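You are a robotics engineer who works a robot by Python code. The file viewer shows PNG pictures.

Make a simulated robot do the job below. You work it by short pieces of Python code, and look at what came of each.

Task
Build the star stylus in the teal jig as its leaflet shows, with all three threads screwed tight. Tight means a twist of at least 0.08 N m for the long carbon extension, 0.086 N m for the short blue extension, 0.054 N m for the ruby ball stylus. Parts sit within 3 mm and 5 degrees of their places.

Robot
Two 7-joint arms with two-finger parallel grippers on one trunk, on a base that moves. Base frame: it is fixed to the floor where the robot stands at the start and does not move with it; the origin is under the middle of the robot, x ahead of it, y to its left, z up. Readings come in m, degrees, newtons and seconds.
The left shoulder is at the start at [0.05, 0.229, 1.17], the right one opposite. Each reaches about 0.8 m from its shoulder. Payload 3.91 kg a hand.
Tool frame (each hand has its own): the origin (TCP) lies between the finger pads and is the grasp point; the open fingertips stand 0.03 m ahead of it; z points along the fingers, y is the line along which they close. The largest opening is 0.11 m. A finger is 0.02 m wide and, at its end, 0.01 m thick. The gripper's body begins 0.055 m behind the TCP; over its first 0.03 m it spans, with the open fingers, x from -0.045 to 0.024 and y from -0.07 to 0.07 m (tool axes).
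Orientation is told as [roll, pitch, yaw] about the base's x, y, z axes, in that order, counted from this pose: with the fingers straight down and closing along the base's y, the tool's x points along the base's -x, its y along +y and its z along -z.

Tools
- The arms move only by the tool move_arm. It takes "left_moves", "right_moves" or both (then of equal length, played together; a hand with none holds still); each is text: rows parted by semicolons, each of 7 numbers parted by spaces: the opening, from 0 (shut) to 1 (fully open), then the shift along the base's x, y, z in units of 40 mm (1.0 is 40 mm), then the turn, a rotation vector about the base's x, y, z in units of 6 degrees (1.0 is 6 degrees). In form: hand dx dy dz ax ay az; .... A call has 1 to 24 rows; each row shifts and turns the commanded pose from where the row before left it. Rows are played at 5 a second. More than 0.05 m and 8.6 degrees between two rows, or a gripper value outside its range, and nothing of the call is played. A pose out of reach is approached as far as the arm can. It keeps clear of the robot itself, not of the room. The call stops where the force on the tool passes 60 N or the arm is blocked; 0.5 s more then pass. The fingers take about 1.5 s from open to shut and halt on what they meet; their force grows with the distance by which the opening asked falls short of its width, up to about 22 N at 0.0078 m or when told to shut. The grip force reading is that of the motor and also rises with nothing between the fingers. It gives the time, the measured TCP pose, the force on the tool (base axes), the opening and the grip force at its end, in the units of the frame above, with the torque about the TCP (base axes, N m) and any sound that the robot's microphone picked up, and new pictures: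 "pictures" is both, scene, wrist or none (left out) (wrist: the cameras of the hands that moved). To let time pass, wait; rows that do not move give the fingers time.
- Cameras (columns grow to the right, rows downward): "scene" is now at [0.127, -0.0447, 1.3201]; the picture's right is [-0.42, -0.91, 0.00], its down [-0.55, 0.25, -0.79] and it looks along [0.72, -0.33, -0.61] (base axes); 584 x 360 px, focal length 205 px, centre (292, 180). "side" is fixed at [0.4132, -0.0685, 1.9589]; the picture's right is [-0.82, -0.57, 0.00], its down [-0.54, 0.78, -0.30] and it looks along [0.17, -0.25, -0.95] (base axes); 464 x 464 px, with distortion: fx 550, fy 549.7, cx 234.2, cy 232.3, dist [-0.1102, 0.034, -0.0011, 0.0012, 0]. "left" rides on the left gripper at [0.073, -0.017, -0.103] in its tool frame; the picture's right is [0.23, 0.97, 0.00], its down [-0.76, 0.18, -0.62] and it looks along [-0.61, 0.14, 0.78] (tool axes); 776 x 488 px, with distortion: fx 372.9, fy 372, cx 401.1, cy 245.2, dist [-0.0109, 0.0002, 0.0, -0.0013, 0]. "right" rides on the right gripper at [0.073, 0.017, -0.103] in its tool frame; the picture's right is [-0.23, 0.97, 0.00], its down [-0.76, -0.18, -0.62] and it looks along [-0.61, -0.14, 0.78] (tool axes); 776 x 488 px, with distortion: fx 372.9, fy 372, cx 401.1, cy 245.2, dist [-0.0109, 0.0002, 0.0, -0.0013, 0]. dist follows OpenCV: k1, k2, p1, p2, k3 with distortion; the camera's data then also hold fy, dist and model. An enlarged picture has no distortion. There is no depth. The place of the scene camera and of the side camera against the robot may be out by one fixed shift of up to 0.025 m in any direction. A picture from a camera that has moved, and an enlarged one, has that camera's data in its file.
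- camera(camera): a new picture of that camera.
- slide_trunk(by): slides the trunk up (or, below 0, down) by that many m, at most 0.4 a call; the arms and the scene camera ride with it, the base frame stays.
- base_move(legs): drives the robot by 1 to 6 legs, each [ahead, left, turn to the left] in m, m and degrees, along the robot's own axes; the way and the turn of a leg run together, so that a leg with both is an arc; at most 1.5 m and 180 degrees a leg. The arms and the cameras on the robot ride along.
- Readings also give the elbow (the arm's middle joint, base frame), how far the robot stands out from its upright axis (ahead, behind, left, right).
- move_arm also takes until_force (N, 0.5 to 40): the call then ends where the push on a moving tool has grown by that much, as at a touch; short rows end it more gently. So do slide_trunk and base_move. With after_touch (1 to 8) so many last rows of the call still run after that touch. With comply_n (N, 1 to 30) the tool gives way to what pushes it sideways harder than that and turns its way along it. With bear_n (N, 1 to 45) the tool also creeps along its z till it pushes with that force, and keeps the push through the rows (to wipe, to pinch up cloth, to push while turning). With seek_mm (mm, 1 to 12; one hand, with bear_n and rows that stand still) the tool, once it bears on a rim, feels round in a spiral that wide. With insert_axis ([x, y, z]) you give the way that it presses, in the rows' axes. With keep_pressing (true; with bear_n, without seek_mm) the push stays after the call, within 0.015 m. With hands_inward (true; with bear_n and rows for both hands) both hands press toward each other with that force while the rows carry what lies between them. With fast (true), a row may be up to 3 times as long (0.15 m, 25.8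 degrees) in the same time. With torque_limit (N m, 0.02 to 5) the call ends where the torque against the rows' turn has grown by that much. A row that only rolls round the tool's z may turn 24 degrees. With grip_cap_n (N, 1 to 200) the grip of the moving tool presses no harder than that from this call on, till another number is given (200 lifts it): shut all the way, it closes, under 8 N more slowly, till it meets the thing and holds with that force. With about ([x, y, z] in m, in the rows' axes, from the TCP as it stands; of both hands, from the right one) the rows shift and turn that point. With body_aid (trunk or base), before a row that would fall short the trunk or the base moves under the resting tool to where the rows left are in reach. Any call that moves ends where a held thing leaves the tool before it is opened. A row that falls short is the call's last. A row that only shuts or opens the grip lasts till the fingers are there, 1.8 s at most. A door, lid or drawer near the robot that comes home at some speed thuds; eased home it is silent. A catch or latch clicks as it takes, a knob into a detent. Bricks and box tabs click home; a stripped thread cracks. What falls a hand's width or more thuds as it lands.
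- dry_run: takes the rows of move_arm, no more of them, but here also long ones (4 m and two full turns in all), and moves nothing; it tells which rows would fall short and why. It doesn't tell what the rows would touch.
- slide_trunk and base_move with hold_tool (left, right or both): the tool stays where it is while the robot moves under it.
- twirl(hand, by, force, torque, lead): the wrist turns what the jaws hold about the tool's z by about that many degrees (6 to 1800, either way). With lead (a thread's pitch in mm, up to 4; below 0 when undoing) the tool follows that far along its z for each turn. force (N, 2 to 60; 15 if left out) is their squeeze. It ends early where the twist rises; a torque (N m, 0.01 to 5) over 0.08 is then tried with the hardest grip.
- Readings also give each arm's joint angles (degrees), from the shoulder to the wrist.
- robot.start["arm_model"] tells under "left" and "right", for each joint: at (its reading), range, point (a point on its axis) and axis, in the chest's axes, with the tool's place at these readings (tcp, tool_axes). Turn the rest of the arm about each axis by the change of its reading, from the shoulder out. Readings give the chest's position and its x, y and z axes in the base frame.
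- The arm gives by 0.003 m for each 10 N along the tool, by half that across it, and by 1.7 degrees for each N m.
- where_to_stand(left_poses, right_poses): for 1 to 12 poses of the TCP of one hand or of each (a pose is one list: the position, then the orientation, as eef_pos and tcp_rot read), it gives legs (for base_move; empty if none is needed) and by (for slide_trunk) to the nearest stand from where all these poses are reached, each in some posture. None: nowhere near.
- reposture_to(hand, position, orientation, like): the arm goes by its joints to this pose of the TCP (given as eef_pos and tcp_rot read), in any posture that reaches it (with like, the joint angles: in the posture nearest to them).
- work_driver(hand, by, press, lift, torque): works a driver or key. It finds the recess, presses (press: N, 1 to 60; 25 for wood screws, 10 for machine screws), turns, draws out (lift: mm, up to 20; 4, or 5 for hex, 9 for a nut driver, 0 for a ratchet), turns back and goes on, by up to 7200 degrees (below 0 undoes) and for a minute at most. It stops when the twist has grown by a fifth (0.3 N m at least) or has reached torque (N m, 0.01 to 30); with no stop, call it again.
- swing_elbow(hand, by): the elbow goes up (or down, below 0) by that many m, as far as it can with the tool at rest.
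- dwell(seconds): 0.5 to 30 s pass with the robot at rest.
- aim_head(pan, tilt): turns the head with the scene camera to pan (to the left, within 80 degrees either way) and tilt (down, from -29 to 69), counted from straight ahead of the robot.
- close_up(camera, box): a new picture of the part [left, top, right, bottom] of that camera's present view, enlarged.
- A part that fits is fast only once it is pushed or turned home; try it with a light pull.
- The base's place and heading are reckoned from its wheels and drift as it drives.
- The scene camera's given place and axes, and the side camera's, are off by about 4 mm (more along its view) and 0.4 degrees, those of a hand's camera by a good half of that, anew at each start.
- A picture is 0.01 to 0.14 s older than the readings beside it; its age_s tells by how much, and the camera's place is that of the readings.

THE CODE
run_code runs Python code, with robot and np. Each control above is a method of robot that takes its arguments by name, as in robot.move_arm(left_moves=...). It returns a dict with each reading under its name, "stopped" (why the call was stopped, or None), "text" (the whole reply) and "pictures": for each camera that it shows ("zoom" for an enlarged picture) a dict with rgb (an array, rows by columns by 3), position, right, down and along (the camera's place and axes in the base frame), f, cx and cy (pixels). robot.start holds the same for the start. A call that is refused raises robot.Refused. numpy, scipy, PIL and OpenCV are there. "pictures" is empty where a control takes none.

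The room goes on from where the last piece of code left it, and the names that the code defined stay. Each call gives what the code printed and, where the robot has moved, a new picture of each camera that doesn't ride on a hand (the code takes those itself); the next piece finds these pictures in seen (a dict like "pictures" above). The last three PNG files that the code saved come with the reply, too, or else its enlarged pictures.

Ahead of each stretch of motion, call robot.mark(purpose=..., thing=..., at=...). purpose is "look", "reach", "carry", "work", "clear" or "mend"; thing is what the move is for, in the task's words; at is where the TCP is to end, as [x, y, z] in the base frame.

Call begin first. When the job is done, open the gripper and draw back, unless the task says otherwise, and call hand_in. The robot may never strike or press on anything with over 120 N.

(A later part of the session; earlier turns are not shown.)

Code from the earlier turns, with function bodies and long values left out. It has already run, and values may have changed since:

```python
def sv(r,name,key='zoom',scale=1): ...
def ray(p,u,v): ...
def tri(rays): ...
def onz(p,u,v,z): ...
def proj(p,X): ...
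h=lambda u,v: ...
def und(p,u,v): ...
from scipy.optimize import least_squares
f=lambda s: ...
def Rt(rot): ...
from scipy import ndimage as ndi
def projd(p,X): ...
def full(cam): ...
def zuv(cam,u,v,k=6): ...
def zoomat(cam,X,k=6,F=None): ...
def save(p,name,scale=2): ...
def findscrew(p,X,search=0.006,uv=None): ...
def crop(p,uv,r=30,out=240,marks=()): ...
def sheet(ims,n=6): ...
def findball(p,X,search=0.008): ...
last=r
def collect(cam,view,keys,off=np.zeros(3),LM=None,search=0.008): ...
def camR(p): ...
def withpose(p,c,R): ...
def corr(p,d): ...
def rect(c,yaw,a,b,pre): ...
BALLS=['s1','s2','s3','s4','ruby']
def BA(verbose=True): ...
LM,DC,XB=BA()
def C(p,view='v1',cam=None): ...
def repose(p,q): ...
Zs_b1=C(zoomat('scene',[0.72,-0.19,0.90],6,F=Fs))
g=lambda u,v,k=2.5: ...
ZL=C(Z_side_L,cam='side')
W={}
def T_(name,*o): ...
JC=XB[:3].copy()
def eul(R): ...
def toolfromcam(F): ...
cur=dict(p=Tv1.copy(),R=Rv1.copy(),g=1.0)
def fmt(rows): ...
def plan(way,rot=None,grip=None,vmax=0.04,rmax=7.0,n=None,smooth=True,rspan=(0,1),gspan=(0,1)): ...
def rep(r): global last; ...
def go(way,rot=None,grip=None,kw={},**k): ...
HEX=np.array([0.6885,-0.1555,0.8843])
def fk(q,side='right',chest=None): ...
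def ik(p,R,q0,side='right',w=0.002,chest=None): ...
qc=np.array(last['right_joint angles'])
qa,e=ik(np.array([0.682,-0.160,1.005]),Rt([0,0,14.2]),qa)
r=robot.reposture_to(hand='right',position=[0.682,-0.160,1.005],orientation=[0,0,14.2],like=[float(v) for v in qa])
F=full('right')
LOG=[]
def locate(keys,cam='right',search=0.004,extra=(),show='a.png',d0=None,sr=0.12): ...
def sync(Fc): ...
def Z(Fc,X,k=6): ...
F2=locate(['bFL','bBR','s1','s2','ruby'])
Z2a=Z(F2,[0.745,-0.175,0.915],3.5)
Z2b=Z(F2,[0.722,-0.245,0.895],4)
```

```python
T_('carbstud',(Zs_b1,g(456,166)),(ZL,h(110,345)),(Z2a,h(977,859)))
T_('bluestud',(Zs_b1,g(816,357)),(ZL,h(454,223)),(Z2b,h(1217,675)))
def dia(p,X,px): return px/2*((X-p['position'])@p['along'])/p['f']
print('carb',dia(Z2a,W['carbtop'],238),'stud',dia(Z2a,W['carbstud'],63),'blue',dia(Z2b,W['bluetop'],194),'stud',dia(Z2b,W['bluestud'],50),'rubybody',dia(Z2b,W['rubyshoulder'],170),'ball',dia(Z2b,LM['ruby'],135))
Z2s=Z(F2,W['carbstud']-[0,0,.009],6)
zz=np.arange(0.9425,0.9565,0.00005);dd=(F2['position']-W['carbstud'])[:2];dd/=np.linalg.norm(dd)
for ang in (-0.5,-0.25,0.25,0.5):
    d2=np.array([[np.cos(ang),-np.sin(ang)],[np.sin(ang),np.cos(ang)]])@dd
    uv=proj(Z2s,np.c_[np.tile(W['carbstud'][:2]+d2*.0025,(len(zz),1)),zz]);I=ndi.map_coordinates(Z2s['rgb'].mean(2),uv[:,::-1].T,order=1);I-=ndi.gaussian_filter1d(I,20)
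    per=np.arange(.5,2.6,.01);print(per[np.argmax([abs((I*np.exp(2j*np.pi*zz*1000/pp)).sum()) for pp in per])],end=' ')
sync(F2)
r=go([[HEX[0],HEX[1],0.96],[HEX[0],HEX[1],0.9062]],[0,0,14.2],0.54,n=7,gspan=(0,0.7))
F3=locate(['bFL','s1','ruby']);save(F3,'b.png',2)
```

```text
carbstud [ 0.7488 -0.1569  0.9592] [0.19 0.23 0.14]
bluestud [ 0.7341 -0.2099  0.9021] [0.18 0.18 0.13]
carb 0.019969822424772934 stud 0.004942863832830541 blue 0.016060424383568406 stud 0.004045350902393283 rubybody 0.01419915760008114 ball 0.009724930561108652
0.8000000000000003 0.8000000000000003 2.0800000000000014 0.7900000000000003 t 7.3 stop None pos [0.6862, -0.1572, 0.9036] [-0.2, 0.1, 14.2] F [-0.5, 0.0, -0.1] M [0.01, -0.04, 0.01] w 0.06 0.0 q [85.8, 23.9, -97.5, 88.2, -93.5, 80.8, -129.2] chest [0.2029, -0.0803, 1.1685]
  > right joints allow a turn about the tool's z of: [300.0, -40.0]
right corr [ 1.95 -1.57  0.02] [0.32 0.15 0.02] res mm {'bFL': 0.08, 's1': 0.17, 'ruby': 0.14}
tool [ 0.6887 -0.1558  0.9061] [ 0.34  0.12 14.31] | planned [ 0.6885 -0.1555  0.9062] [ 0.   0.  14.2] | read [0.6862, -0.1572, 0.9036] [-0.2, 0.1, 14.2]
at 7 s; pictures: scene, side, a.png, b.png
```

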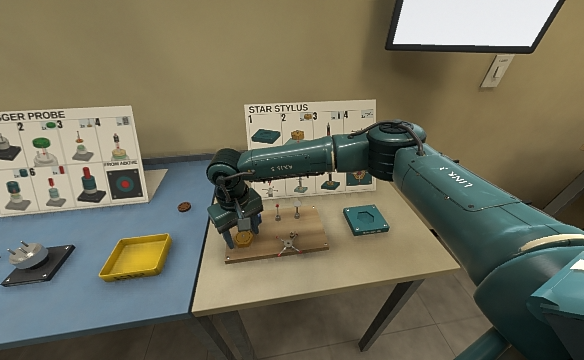

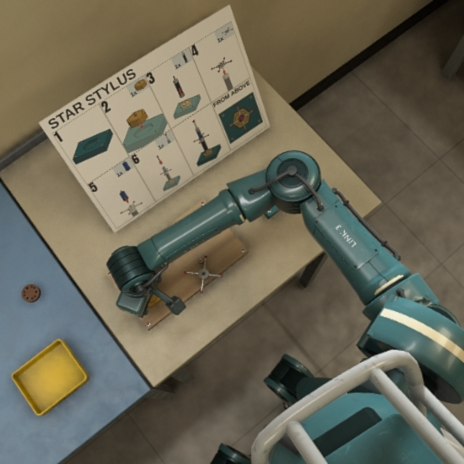

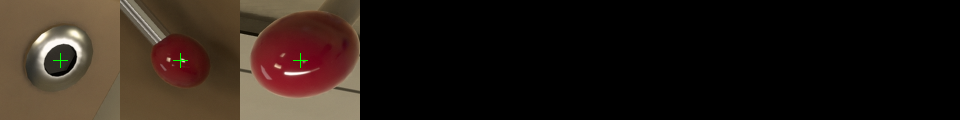

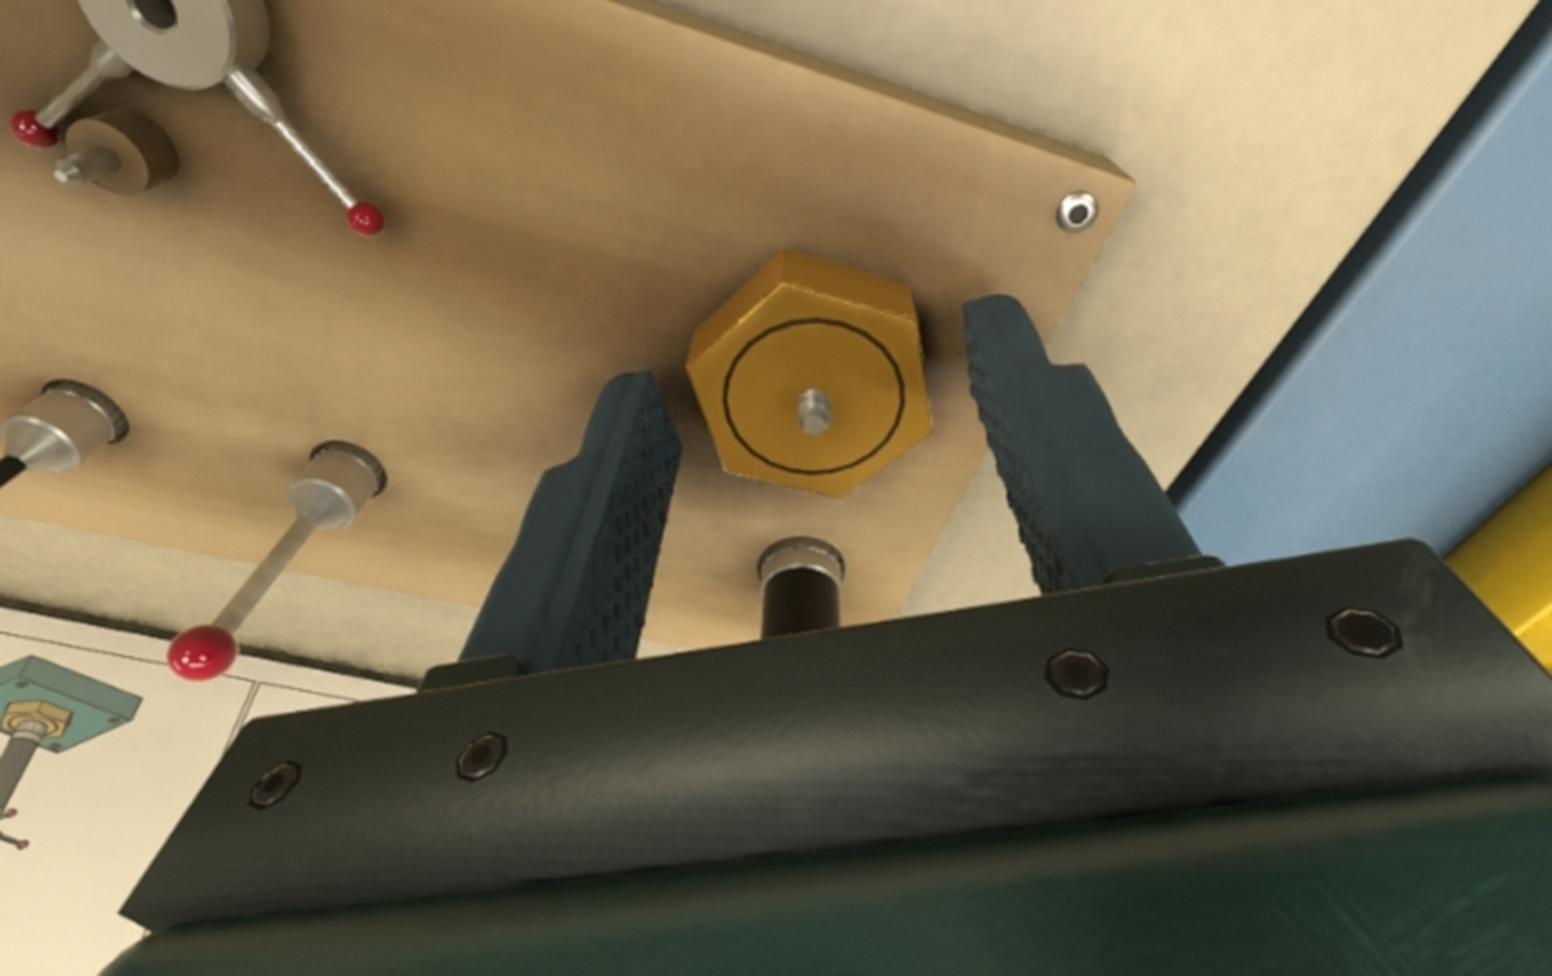

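```python
def grip(gv,**kw):
    r=robot.move_arm(right_moves='%.4f 0 0 0 0 0 0'%gv,**kw);cur['g']=gv;rep(r);return r
r=grip(0)
ZJT=0.8725;ZPF=0.8663
way=[[HEX[0],HEX[1],0.945],[0.655,-0.20,0.975],[0.618,-0.36,0.975],[JC[0],JC[1],0.96],[JC[0],JC[1],0.917]]
for yaw in (14.15,-45.85):
    rows,new,X=plan(way,[0,0,yaw]);print(len(rows),robot.dry_run(right_moves=fmt(rows))['text'])
print(X)
F4=locate(['bFL','s1','ruby'],sr=0.25);Z4=Z(F4,HEX,3);save(Z4,'b.png')
```

```text
t 8.3 stop None pos [0.6862, -0.1572, 0.9035] [-0.2, 0.1, 14.2] F [-1.3, 0.8, -0.1] M [-0.02, 0.02, 0.02] w 0.0423 21.9 q [85.8, 23.9, -97.5, 88.2, -93.5, 80.8, -129.2] chest [0.2029, -0.0803, 1.1685]
  > right joints allow a turn about the tool's z of: [300.0, -40.0]
15 every row is in reach
15 every row is in reach
[[ 0.6885 -0.1555  0.9062]
 [ 0.6885 -0.1555  0.9112]
 [ 0.6883 -0.1558  0.9262]
 [ 0.6819 -0.1642  0.9482]
 [ 0.6649 -0.1891  0.9655]
 [ 0.6516 -0.2234  0.9724]
 [ 0.6415 -0.2595  0.9747]
 [ 0.6329 -0.296   0.9749]
 [ 0.626  -0.3329  0.9741]
 [ 0.6209 -0.3701  0.9724]
 [ 0.618  -0.4074  0.9695]
 [ 0.6174 -0.4446  0.9651]
 [ 0.6171 -0.4784  0.9558]
 [ 0.617  -0.493   0.937 ]
 [ 0.617  -0.4935  0.922 ]
 [ 0.617  -0.4935  0.917 ]]
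right corr [ 2.07 -2.15  0.24] [0.5  0.21 0.09] res mm {'bFL': 0.04, 's1': 0.08, 'ruby': 0.06}
tool [ 0.6887 -0.156   0.9061] [ 0.53  0.12 14.39] | planned [ 0.6885 -0.1555  0.9062] [ 0.   0.  14.2] | read [0.6862, -0.1572, 0.9035] [-0.2, 0.1, 14.2]
at 8 s; pictures: scene, side, a.png, b.png
```

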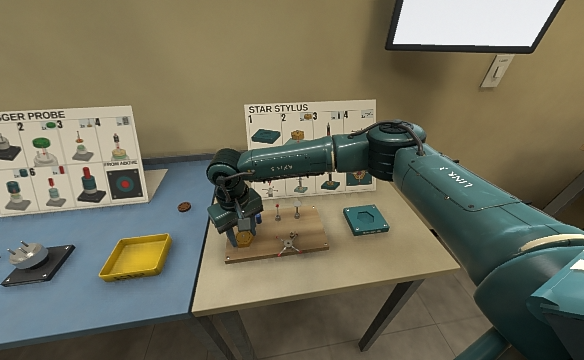

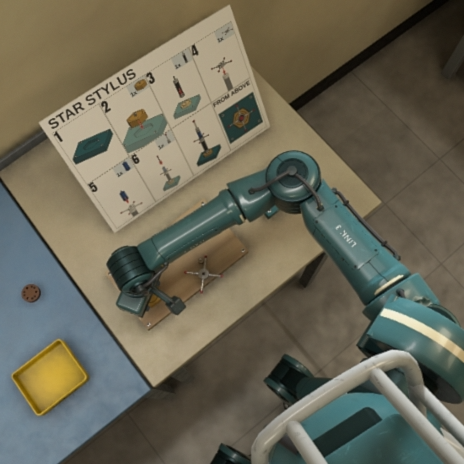

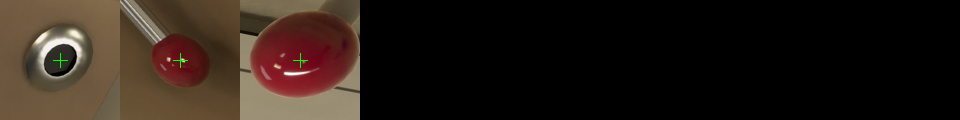

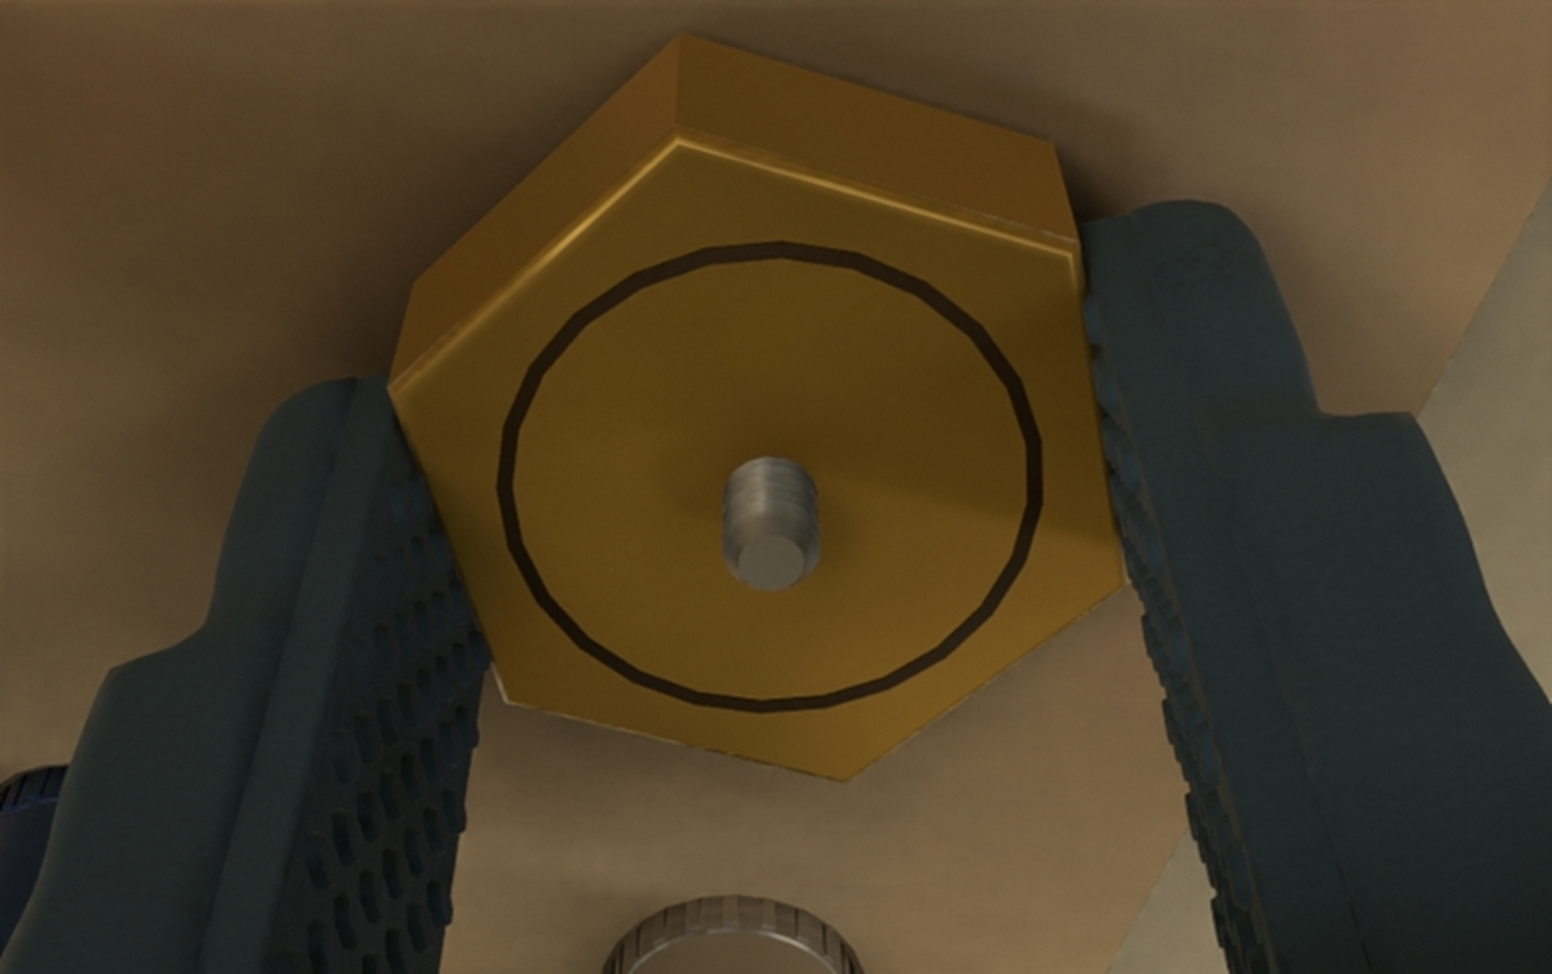

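```python
def ringfit(p,c,z,r0=0.0163,dr=0.003):
    c=np.array(c[:2],float);I=p['rgb'].astype(float)[...,0]
    for it in range(2):
        pts=[]
        for a in np.radians(np.arange(0,360,3)):
            rr=np.arange(r0-dr,r0+dr,0.00005);X=np.c_[c[0]+rr*np.cos(a),c[1]+rr*np.sin(a),np.full(len(rr),z)]
            v=ndi.gaussian_filter1d(ndi.map_coordinates(I,proj(p,X)[:,::-1].T,order=1,cval=255),7);pts.append(X[v.argmin(),:2])
        pts=np.array(pts);s=least_squares(lambda x:(np.linalg.norm(pts-x[:2],axis=1)-x[2])*1000,np.r_[c,r0],loss='cauchy',f_scale=0.15,x_scale=.001);c=s.x[:2];r0=s.x[2]
    return np.r_[c,z],r0,np.median(abs(s.fun))
def intool(X,Fc): return Fc['tool'][1].T@(np.array(X)-Fc['tool'][0])
c,RING,e=ringfit(Z4,HEX,0.8843);print(c,RING,e,intool(c,F4));hex_t=intool(c,F4)
print(onz(Z4,*h(771,563),0.8925))
robot.mark(purpose='carry',thing='hex base into the teal jig',at=[0.617,-0.4935,0.904])
r=go(way,[0,0,14.15])
F5=locate(['sFL','sFR'],sr=0.25);save(F5,'b.png',2)
```

```text
[ 0.6889 -0.1557  0.8843] 0.016936454517676832 0.048945349758531057 [-0.0003 -0.      0.0218]
[ 0.6888 -0.1558  0.8925]
t 11.8 stop None pos [0.6149, -0.4945, 0.9149] [-0.2, 0.1, 14.2] F [-1.3, 0.3, -0.9] M [0.02, 0.0, -0.03] w 0.0423 21.3 q [85.7, 77.1, -96.8, 102.7, -93.5, 79.7, -168.1] chest [0.2038, -0.0806, 1.1684]
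  > right joints allow a turn about the tool's z of: [340.0, 0.0]
right corr [-0.64 -0.26 -0.8 ] [ 0.01  0.03 -0.11] res mm {'sFL': 0.01, 'sFR': 0.01}
tool [ 0.617  -0.4943  0.9168] [-0.02  0.09 14.18] | planned [ 0.617  -0.4935  0.917 ] [ 0.    0.   14.15] | read [0.6149, -0.4945, 0.9149] [-0.2, 0.1, 14.2]
at 12 s; pictures: scene, side, a.png, b.png
```

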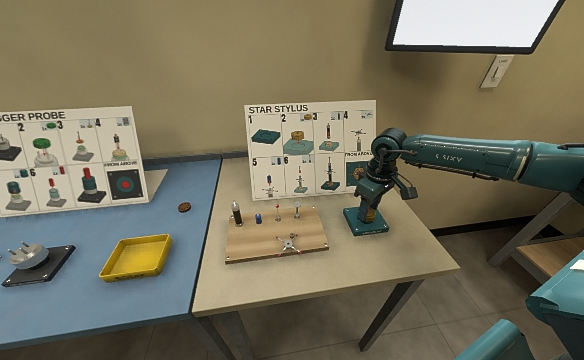

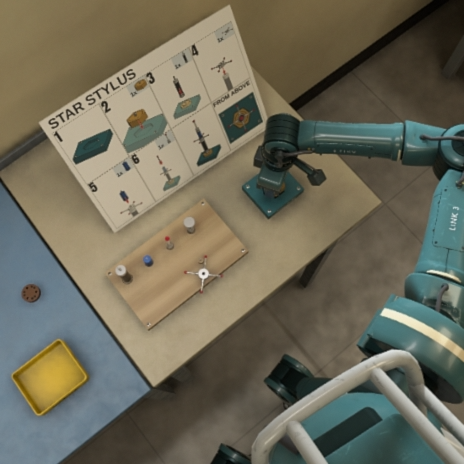

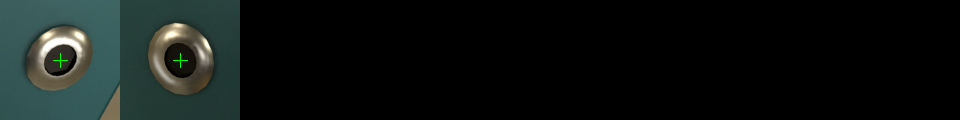

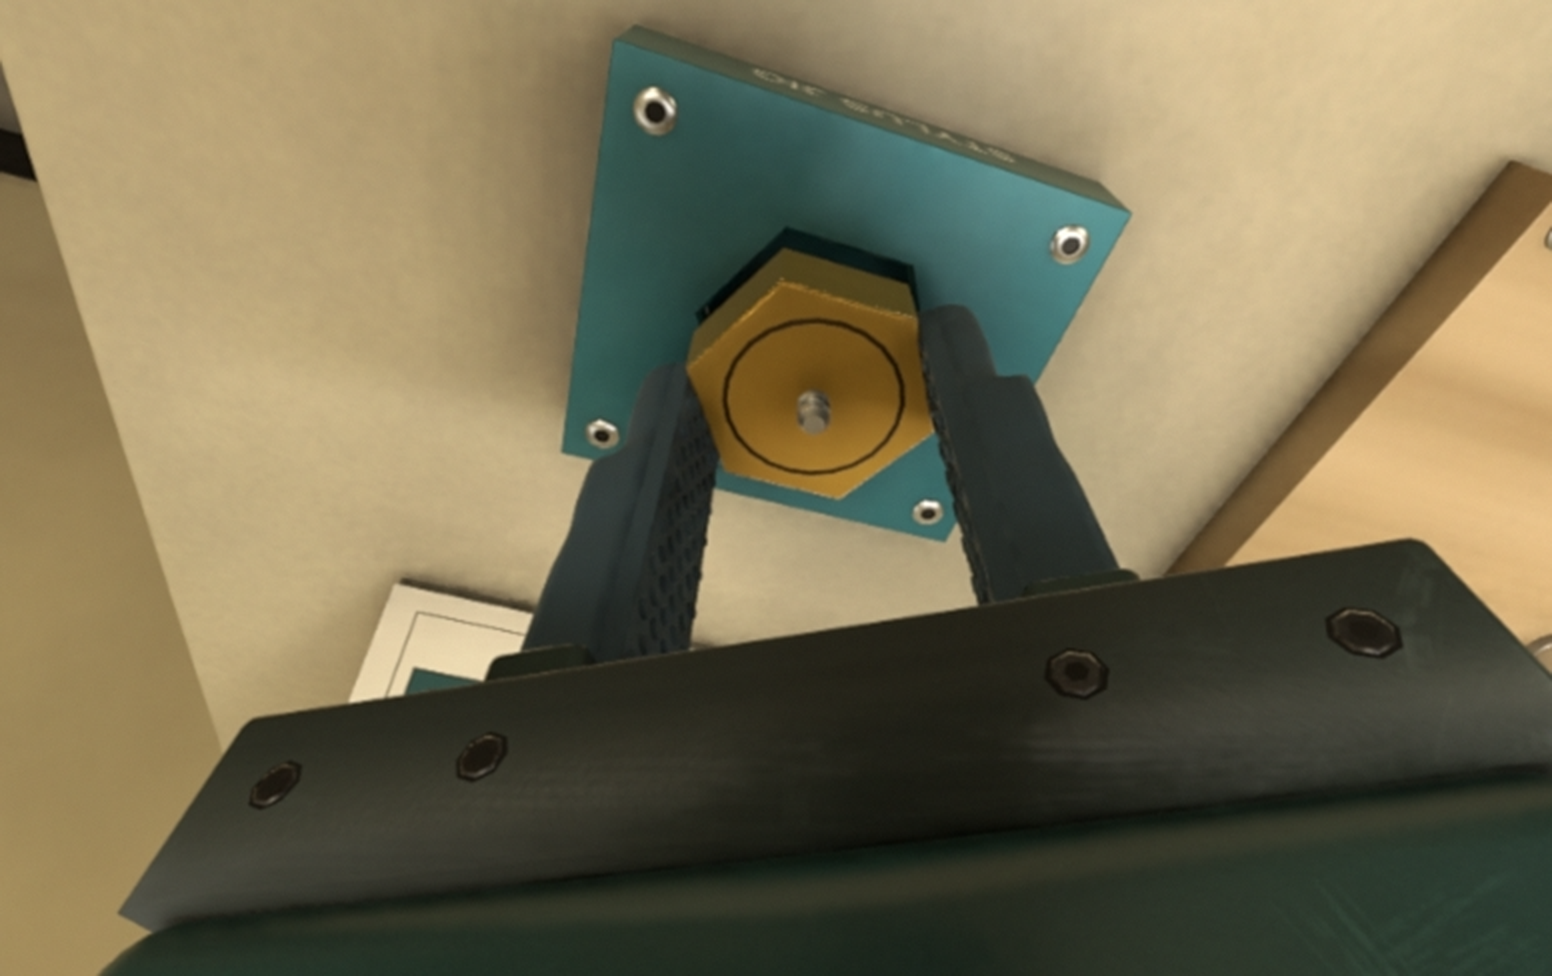

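```python
F5=locate(['sFL','sFR','sBL','sBR'],sr=0.25,show=None);sync(F5)
c0=cur['p']+cur['R']@hex_t;c,rr,e=ringfit(Z(F5,c0,3),c0,c0[2]);print(c,rr,e)
tx=cur['p'][:2]+(JC-c)[:2];print(tx)
def rowsto(pts,gv=None):
    P=np.array([cur['p']]+list(pts));return [np.r_[cur['g'] if gv is None else gv,d/0.04,0,0,0] for d in np.diff(P,axis=0)]
def track(r,before):
    cur['p']=cur['p']+np.array(r['right_eef_pos'])-np.array(before['right_eef_pos'])
    cur['R']=Rt(r['right_tcp_rot'])@Rt(before['right_tcp_rot']).T@cur['R']
b=last
r=robot.move_arm(right_moves=fmt(rowsto([[*tx,z] for z in [0.9135,0.911,0.909,0.907,0.9055,0.9045,0.9035,0.9025]])),until_force=5);rep(r);track(r,b)
F6=locate(['sFL','sFR','sBL','sBR'],sr=0.25)
c0=np.r_[JC[:2],0.8821];Z6=Z(F6,c0,2.5);print(ringfit(Z6,c0,c0[2]));save(Z6,'b.png')
```

```text
right corr [-0.58 -0.12 -0.75] [-0.04  0.06 -0.14] res mm {'sFL': 0.01, 'sFR': 0.01, 'sBL': 0.01, 'sBR': 0.01}
tool [ 0.617  -0.4942  0.9168] [-0.06  0.13 14.15] | planned [ 0.617  -0.4935  0.917 ] [ 0.    0.   14.15] | read [0.6149, -0.4945, 0.9149] [-0.2, 0.1, 14.2]
[ 0.6173 -0.4942  0.895 ] 0.016938766192407976 0.045546578722112374
[ 0.6168 -0.4935]
t 13.7 stop None pos [0.6154, -0.4943, 0.9006] [-0.2, 0.1, 14.2] F [0.3, 0.2, 0.2] M [-0.01, -0.02, 0.02] w 0.0423 22.1 q [84.1, 76.6, -97.4, 102.1, -94.2, 77.6, -168.0] chest [0.2037, -0.0805, 1.1684]
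  > right joints allow a turn about the tool's z of: [340.0, 0.0]
right corr [ 0.45  0.06 -0.16] [-0.05 -0.04 -0.18] res mm {'sFL': 0.02, 'sFR': 0.1, 'sBL': 0.12, 'sBR': 0.4}
tool [ 0.6174 -0.4934  0.903 ] [-0.09  0.07 14.2 ] | planned [ 0.6175 -0.494   0.9025] [-0.06  0.13 14.15] | read [0.6154, -0.4943, 0.9006] [-0.2, 0.1, 14.2]
(array([ 0.617 , -0.4934,  0.8821]), np.float64(0.01680868791103887), np.float64(0.04507545469574839))
at 14 s; pictures: scene, side, a.png, b.png
```

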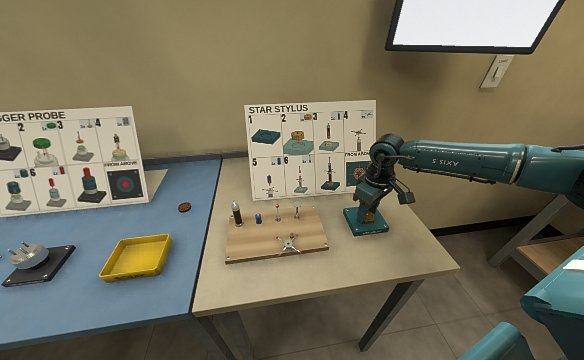

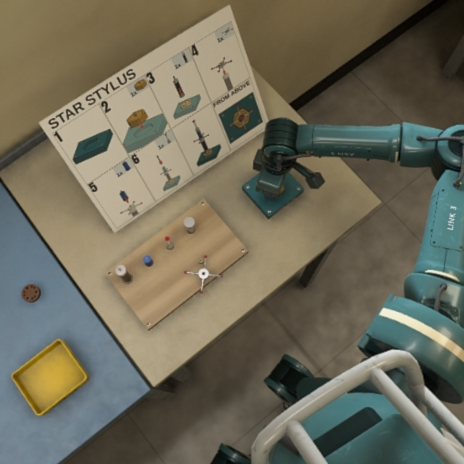

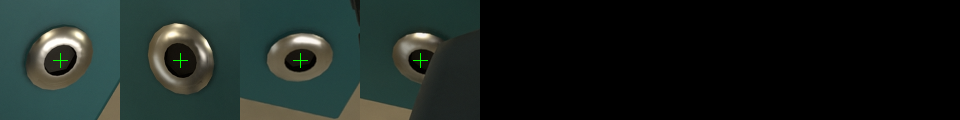

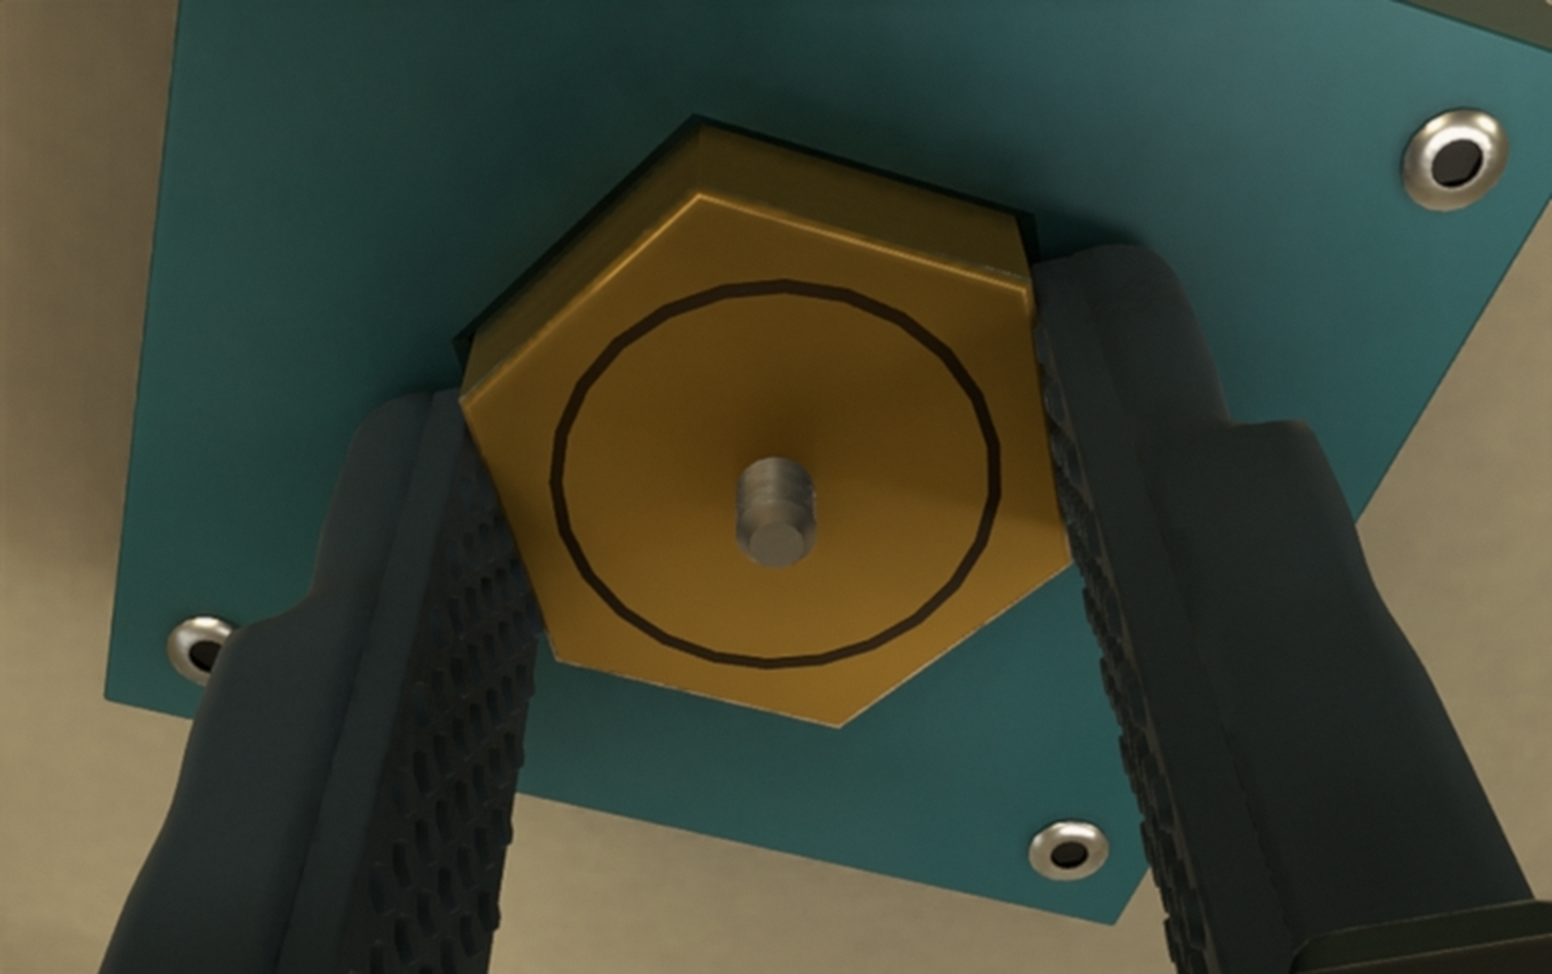

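```python
sync(F6);cur['p'][2]=0.9027
robot.mark(purpose='clear',thing='hex base',at=[0.617,-0.4935,0.96])
grip(0.50)
CB=np.array([0.7489,-0.1569])
robot.mark(purpose='reach',thing='long carbon extension',at=[0.749,-0.157,0.935])
way=[[JC[0],JC[1],0.98],[0.68,-0.32,1.02],[CB[0],CB[1],1.04],[CB[0],CB[1],0.99],[CB[0],CB[1],0.95]]
rows,new,X=plan(way,[0,0,10],0.36);print(X);d=robot.dry_run(right_moves=fmt(rows))['text'];print(d)
if d.startswith('every'):
    r=go(way,[0,0,10],0.36,gspan=(0.3,0.8))
    F7=locate(['bBR','ruby'],sr=0.2);save(F7,'b.png',2)
    S7=locate(['sFL','sFR','sBL','sBR','bFR','bFL'],cam='scene',show=None);Z7=Z(S7,[JC[0],JC[1],0.885]);save(Z7,'c.png',2.5)
    for z in (0.8805,0.881,0.8815): print(ringfit(Z7,JC,z))
```

```text
t 14.2 stop None pos [0.6154, -0.4942, 0.9006] [-0.2, 0.1, 14.2] F [-0.6, -0.1, -1.0] M [0.01, -0.03, 0.01] w 0.0546 0.1 q [84.1, 76.6, -97.4, 102.1, -94.2, 77.6, -168.0] chest [0.2037, -0.0805, 1.1684]
  > right joints allow a turn about the tool's z of: [340.0, 0.0]
[[ 0.6174 -0.4934  0.9027]
 [ 0.6173 -0.4934  0.9073]
 [ 0.6173 -0.4934  0.9211]
 [ 0.6177 -0.492   0.944 ]
 [ 0.623  -0.4771  0.9712]
 [ 0.6348 -0.4445  0.9889]
 [ 0.6477 -0.4091  0.9995]
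 [ 0.6609 -0.3732  1.0074]
 [ 0.6745 -0.3372  1.0146]
 [ 0.6887 -0.3013  1.0209]
 [ 0.7032 -0.2654  1.0265]
 [ 0.7182 -0.2295  1.031 ]
 [ 0.7334 -0.1935  1.0328]
 [ 0.7478 -0.1596  1.0229]
 [ 0.7489 -0.1569  0.9914]
 [ 0.7489 -0.1569  0.9684]
 [ 0.7489 -0.1569  0.9546]
 [ 0.7489 -0.1569  0.95  ]]
every row is in reach
t 18.0 stop None pos [0.7479, -0.1572, 0.9483] [0.2, -0.1, 10.2] F [-1.0, 0.2, 0.4] M [0.03, 0.02, 0.01] w 0.0394 0.0 q [89.0, 18.4, -94.5, 71.9, -89.3, 84.9, -136.6] chest [0.2026, -0.0801, 1.1705]
  > right joints allow a turn about the tool's z of: [310.0, -30.0]
right corr [ -7.15 115.55  -1.88] [-19.69   0.09  -4.59] res mm {'bBR': 0.01, 'ruby': 0.02}
tool [ 0.739  -0.0788  0.9564] [-19.13   2.68   5.2 ] | planned [ 0.7489 -0.1569  0.95  ] [ 0.  0. 10.] | read [0.7479, -0.1572, 0.9483] [0.2, -0.1, 10.2]
scene corr [10.47 -9.48  2.92] [ 0.28  0.33 -0.16] res mm {'sFL': 0.07, 'sFR': 0.06, 'sBL': 0.02, 'sBR': 0.04, 'bFR': 0.03, 'bFL': 0.01}
(array([ 0.618 , -0.4943,  0.8805]), np.float64(0.01694061089069409), np.float64(0.04716401861615434))
(array([ 0.6177, -0.4939,  0.881 ]), np.float64(0.01692201551930745), np.float64(0.04633796349653649))
(array([ 0.6174, -0.4935,  0.8815]), np.float64(0.016901979929934828), np.float64(0.04516660849515457))
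at 18 s; pictures: scene, side, a.png, b.png, c.png
```

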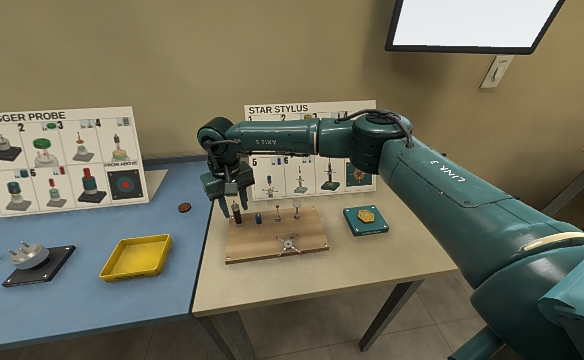

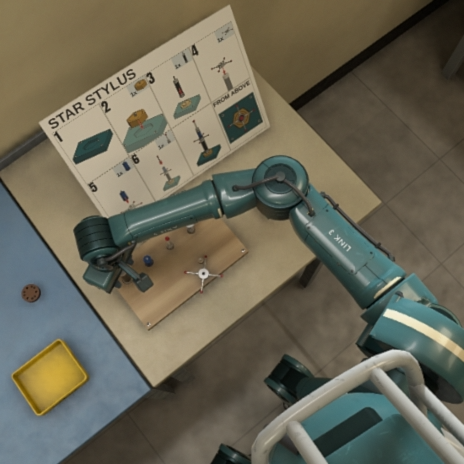

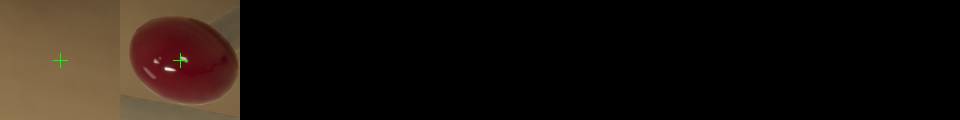

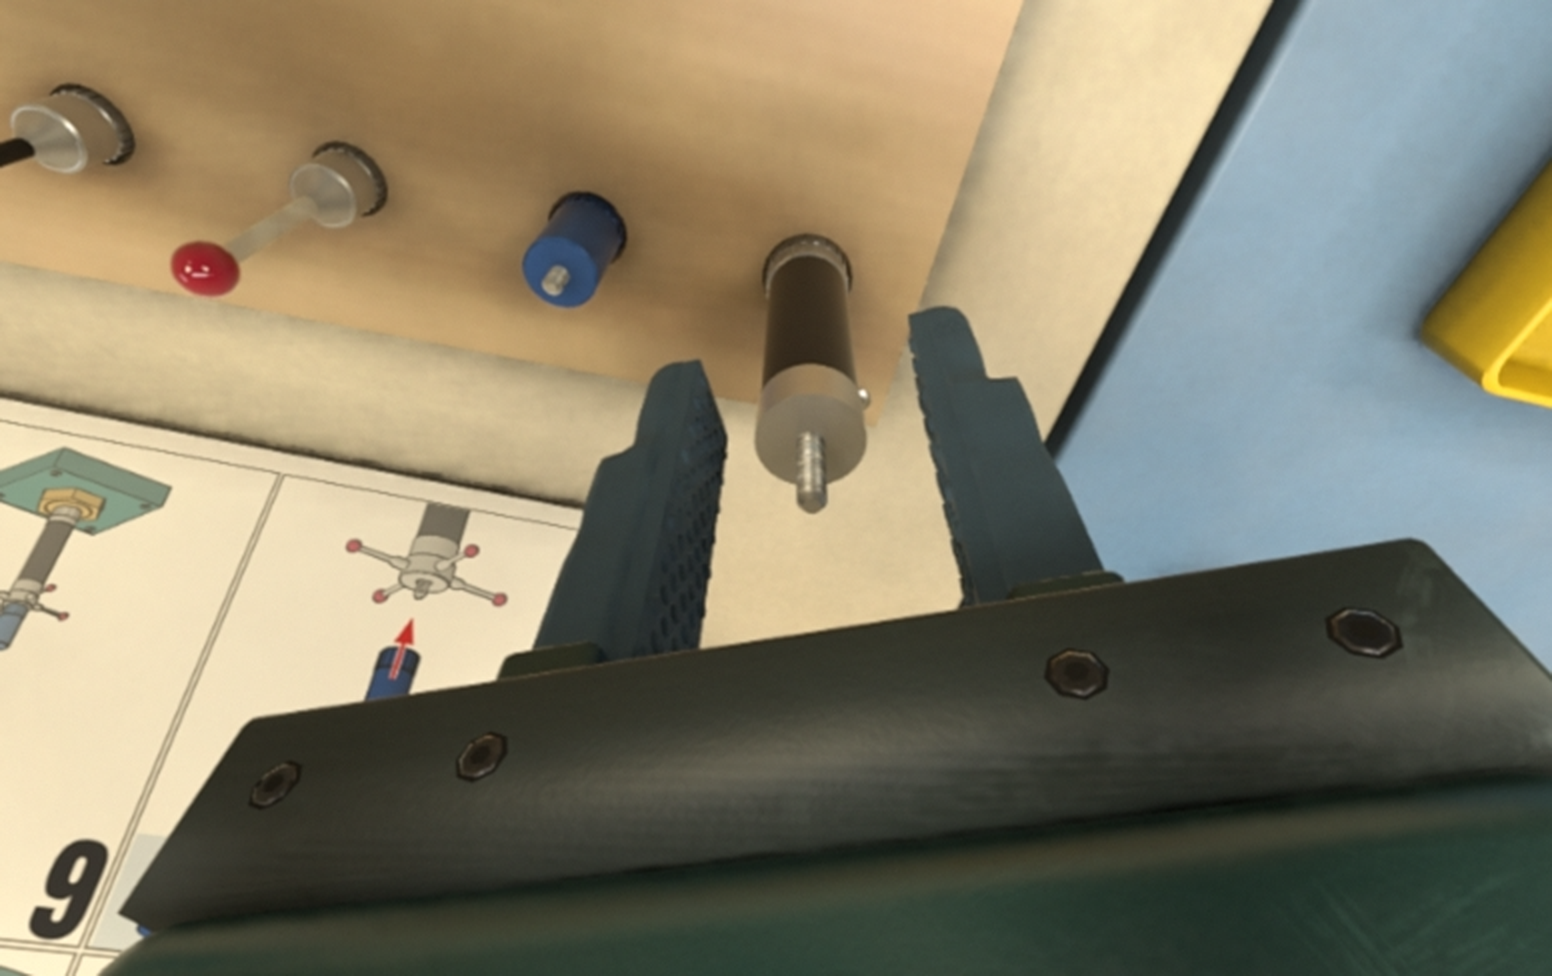

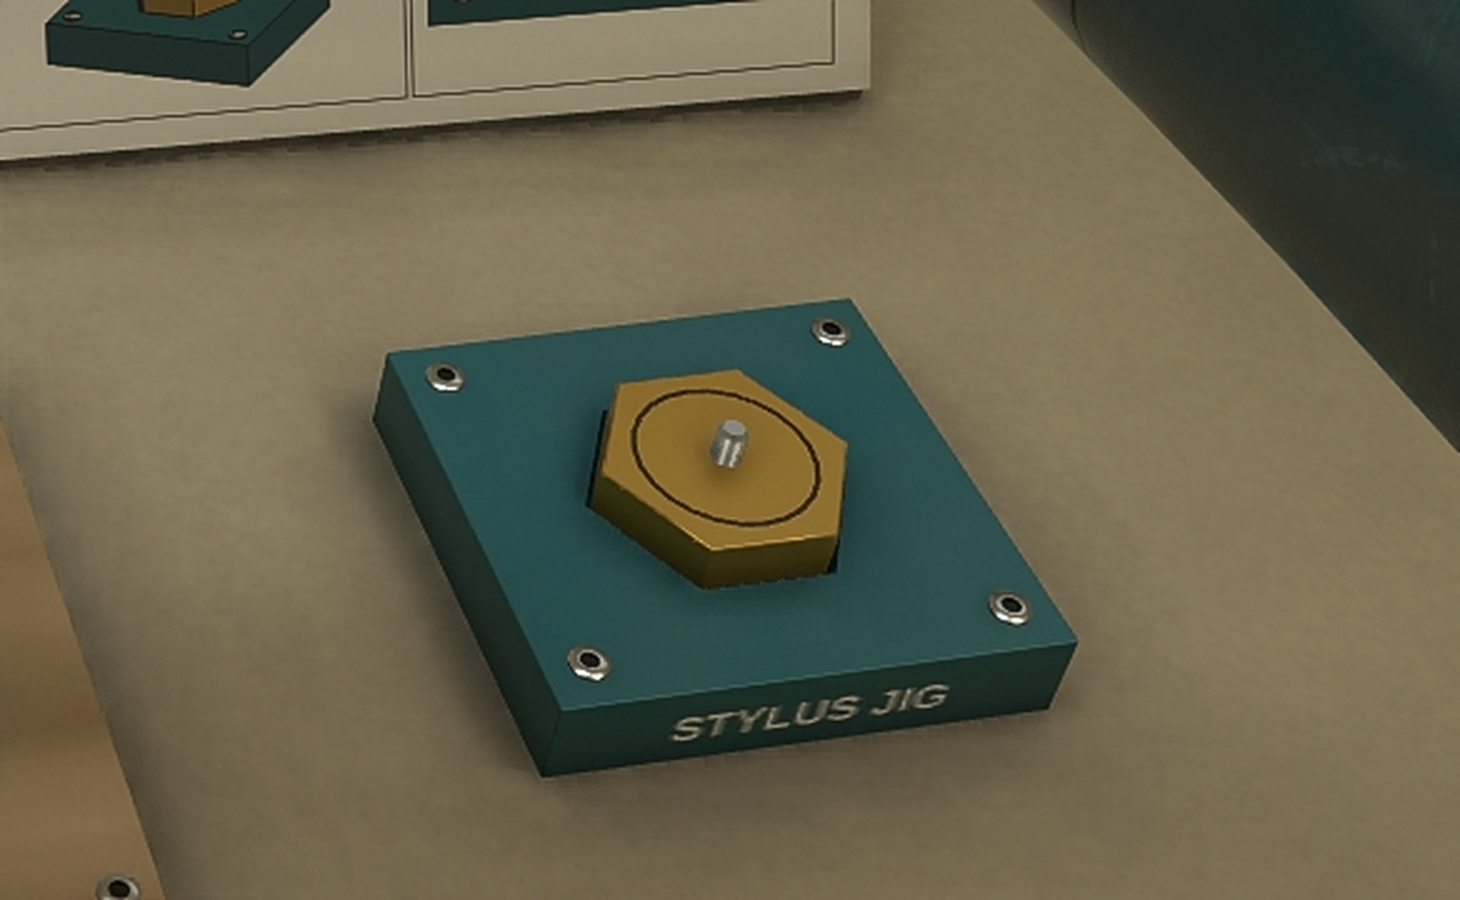

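```python
LOG.pop()
F=full('right');F['cam']='right'
Z7a=zuv('right',405,222,5);Z7b=zuv('right',287,128,6)
save(Z7a,'a.png');save(Z7b,'b.png')
```

```text
at 18 s; pictures: a.png, b.png
```

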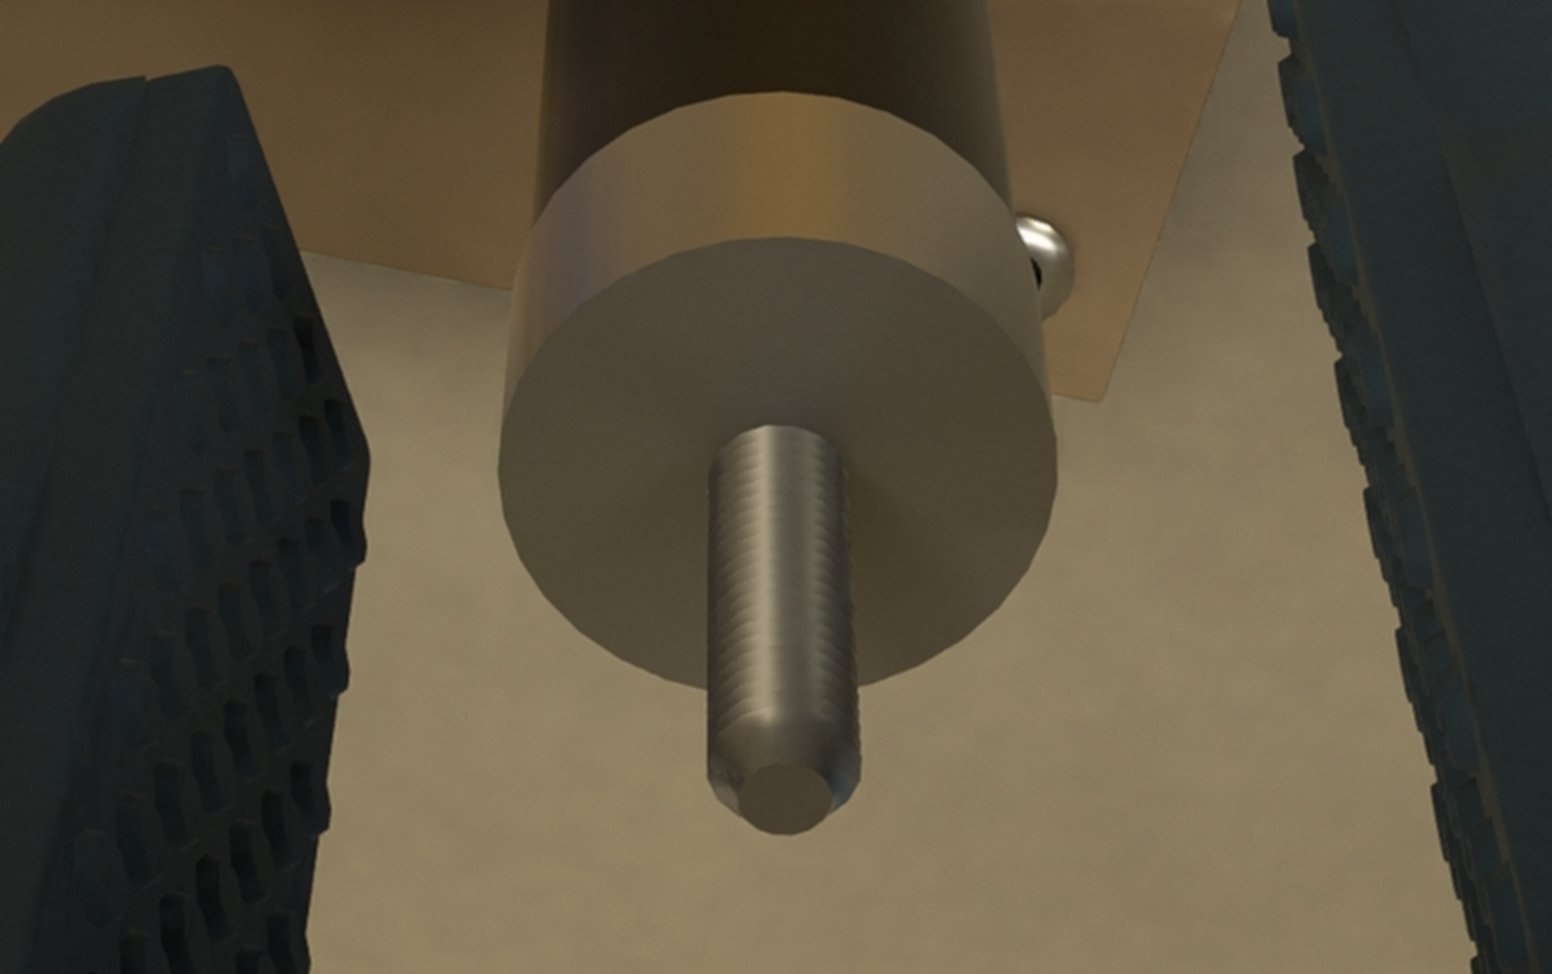

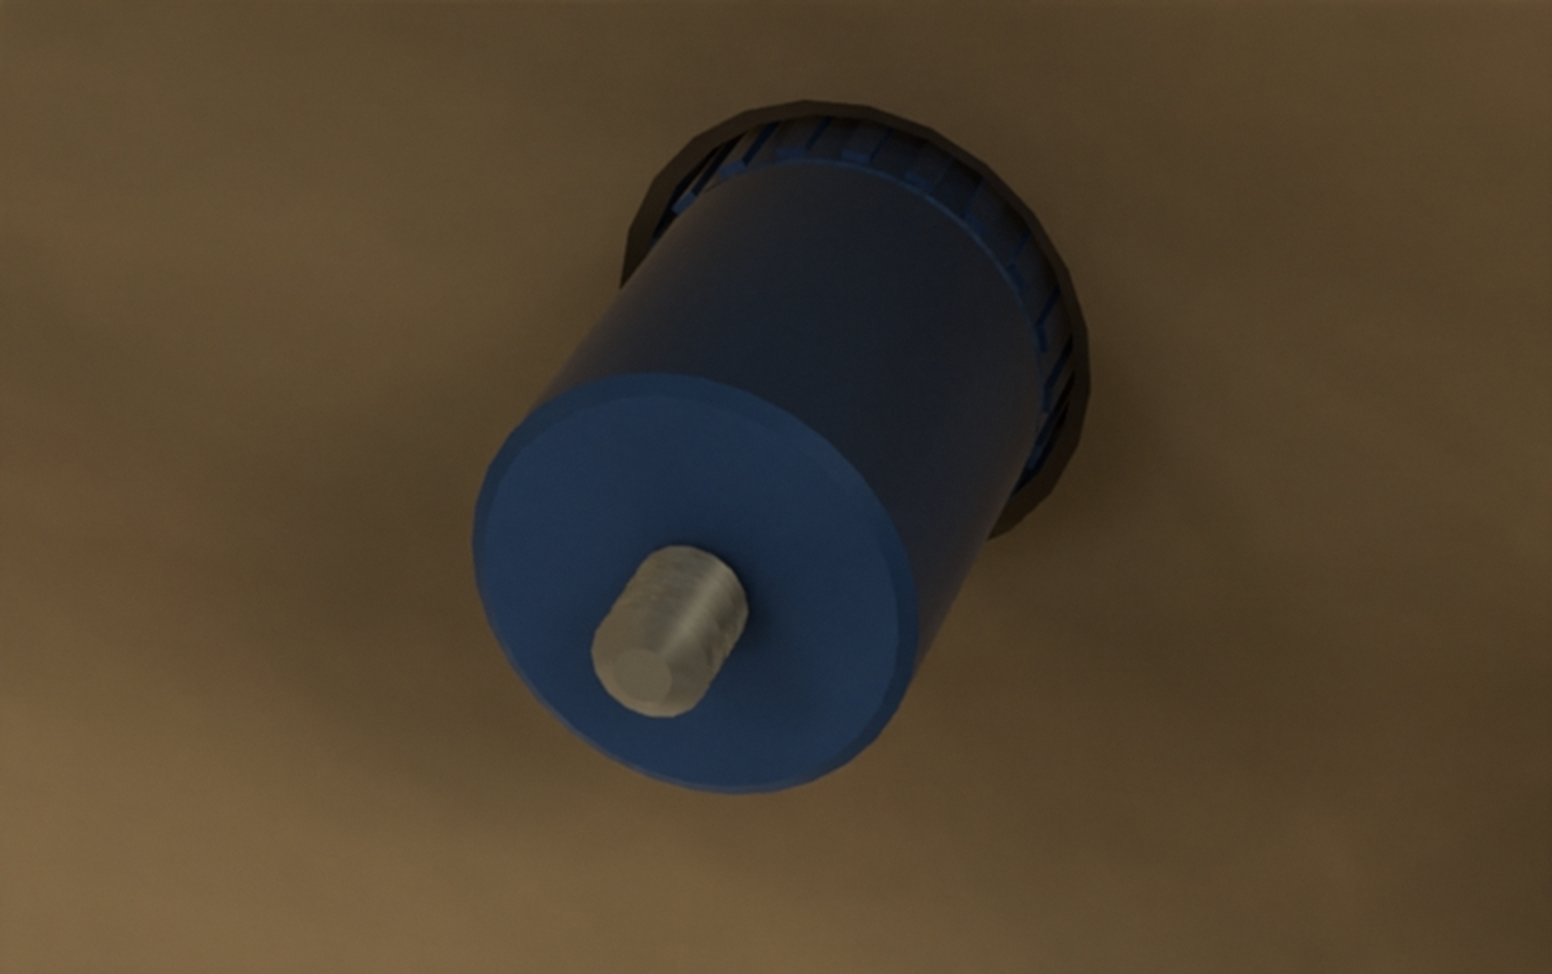

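```python
F7=locate(['ruby'],extra=[(W['carbstud'],Z7a,h(784,799)),(W['bluestud'],Z7b,h(642,675))],sr=0.2,show=None)
def circ(p,uvs,z):
    P=np.array([onz(p,*uv,z)[:2] for uv in uvs]);s=least_squares(lambda x:(np.linalg.norm(P-x[:2],axis=1)-x[2])*1000,np.r_[P.mean(0),.01],x_scale=.001);return np.r_[s.x[:2],z],round(s.x[2]*2000,2),np.abs(s.fun).max().round(2)
print(circ(repose(Z7a,F7),[h(*q) for q in [(790,237),(499,470),(1057,465),(707,689),(860,685),(565,618),(985,625),(945,280),(610,287)]],0.9412))
```

```text
right corr [ 0.66 -1.55 -1.76] [-0.11 -0.06  0.03] res mm {'ruby': 0.01, 'x': 0.03}
tool [ 0.7488 -0.1563  0.9494] [ 0.25 -0.12 10.31] | planned [ 0.7489 -0.1569  0.95  ] [ 0.  0. 10.] | read [0.7479, -0.1572, 0.9483] [0.2, -0.1, 10.2]
(array([ 0.7489, -0.1568,  0.9412]), np.float64(20.0), np.float64(0.12))
at 18 s; pictures: 167_zoom.png
```

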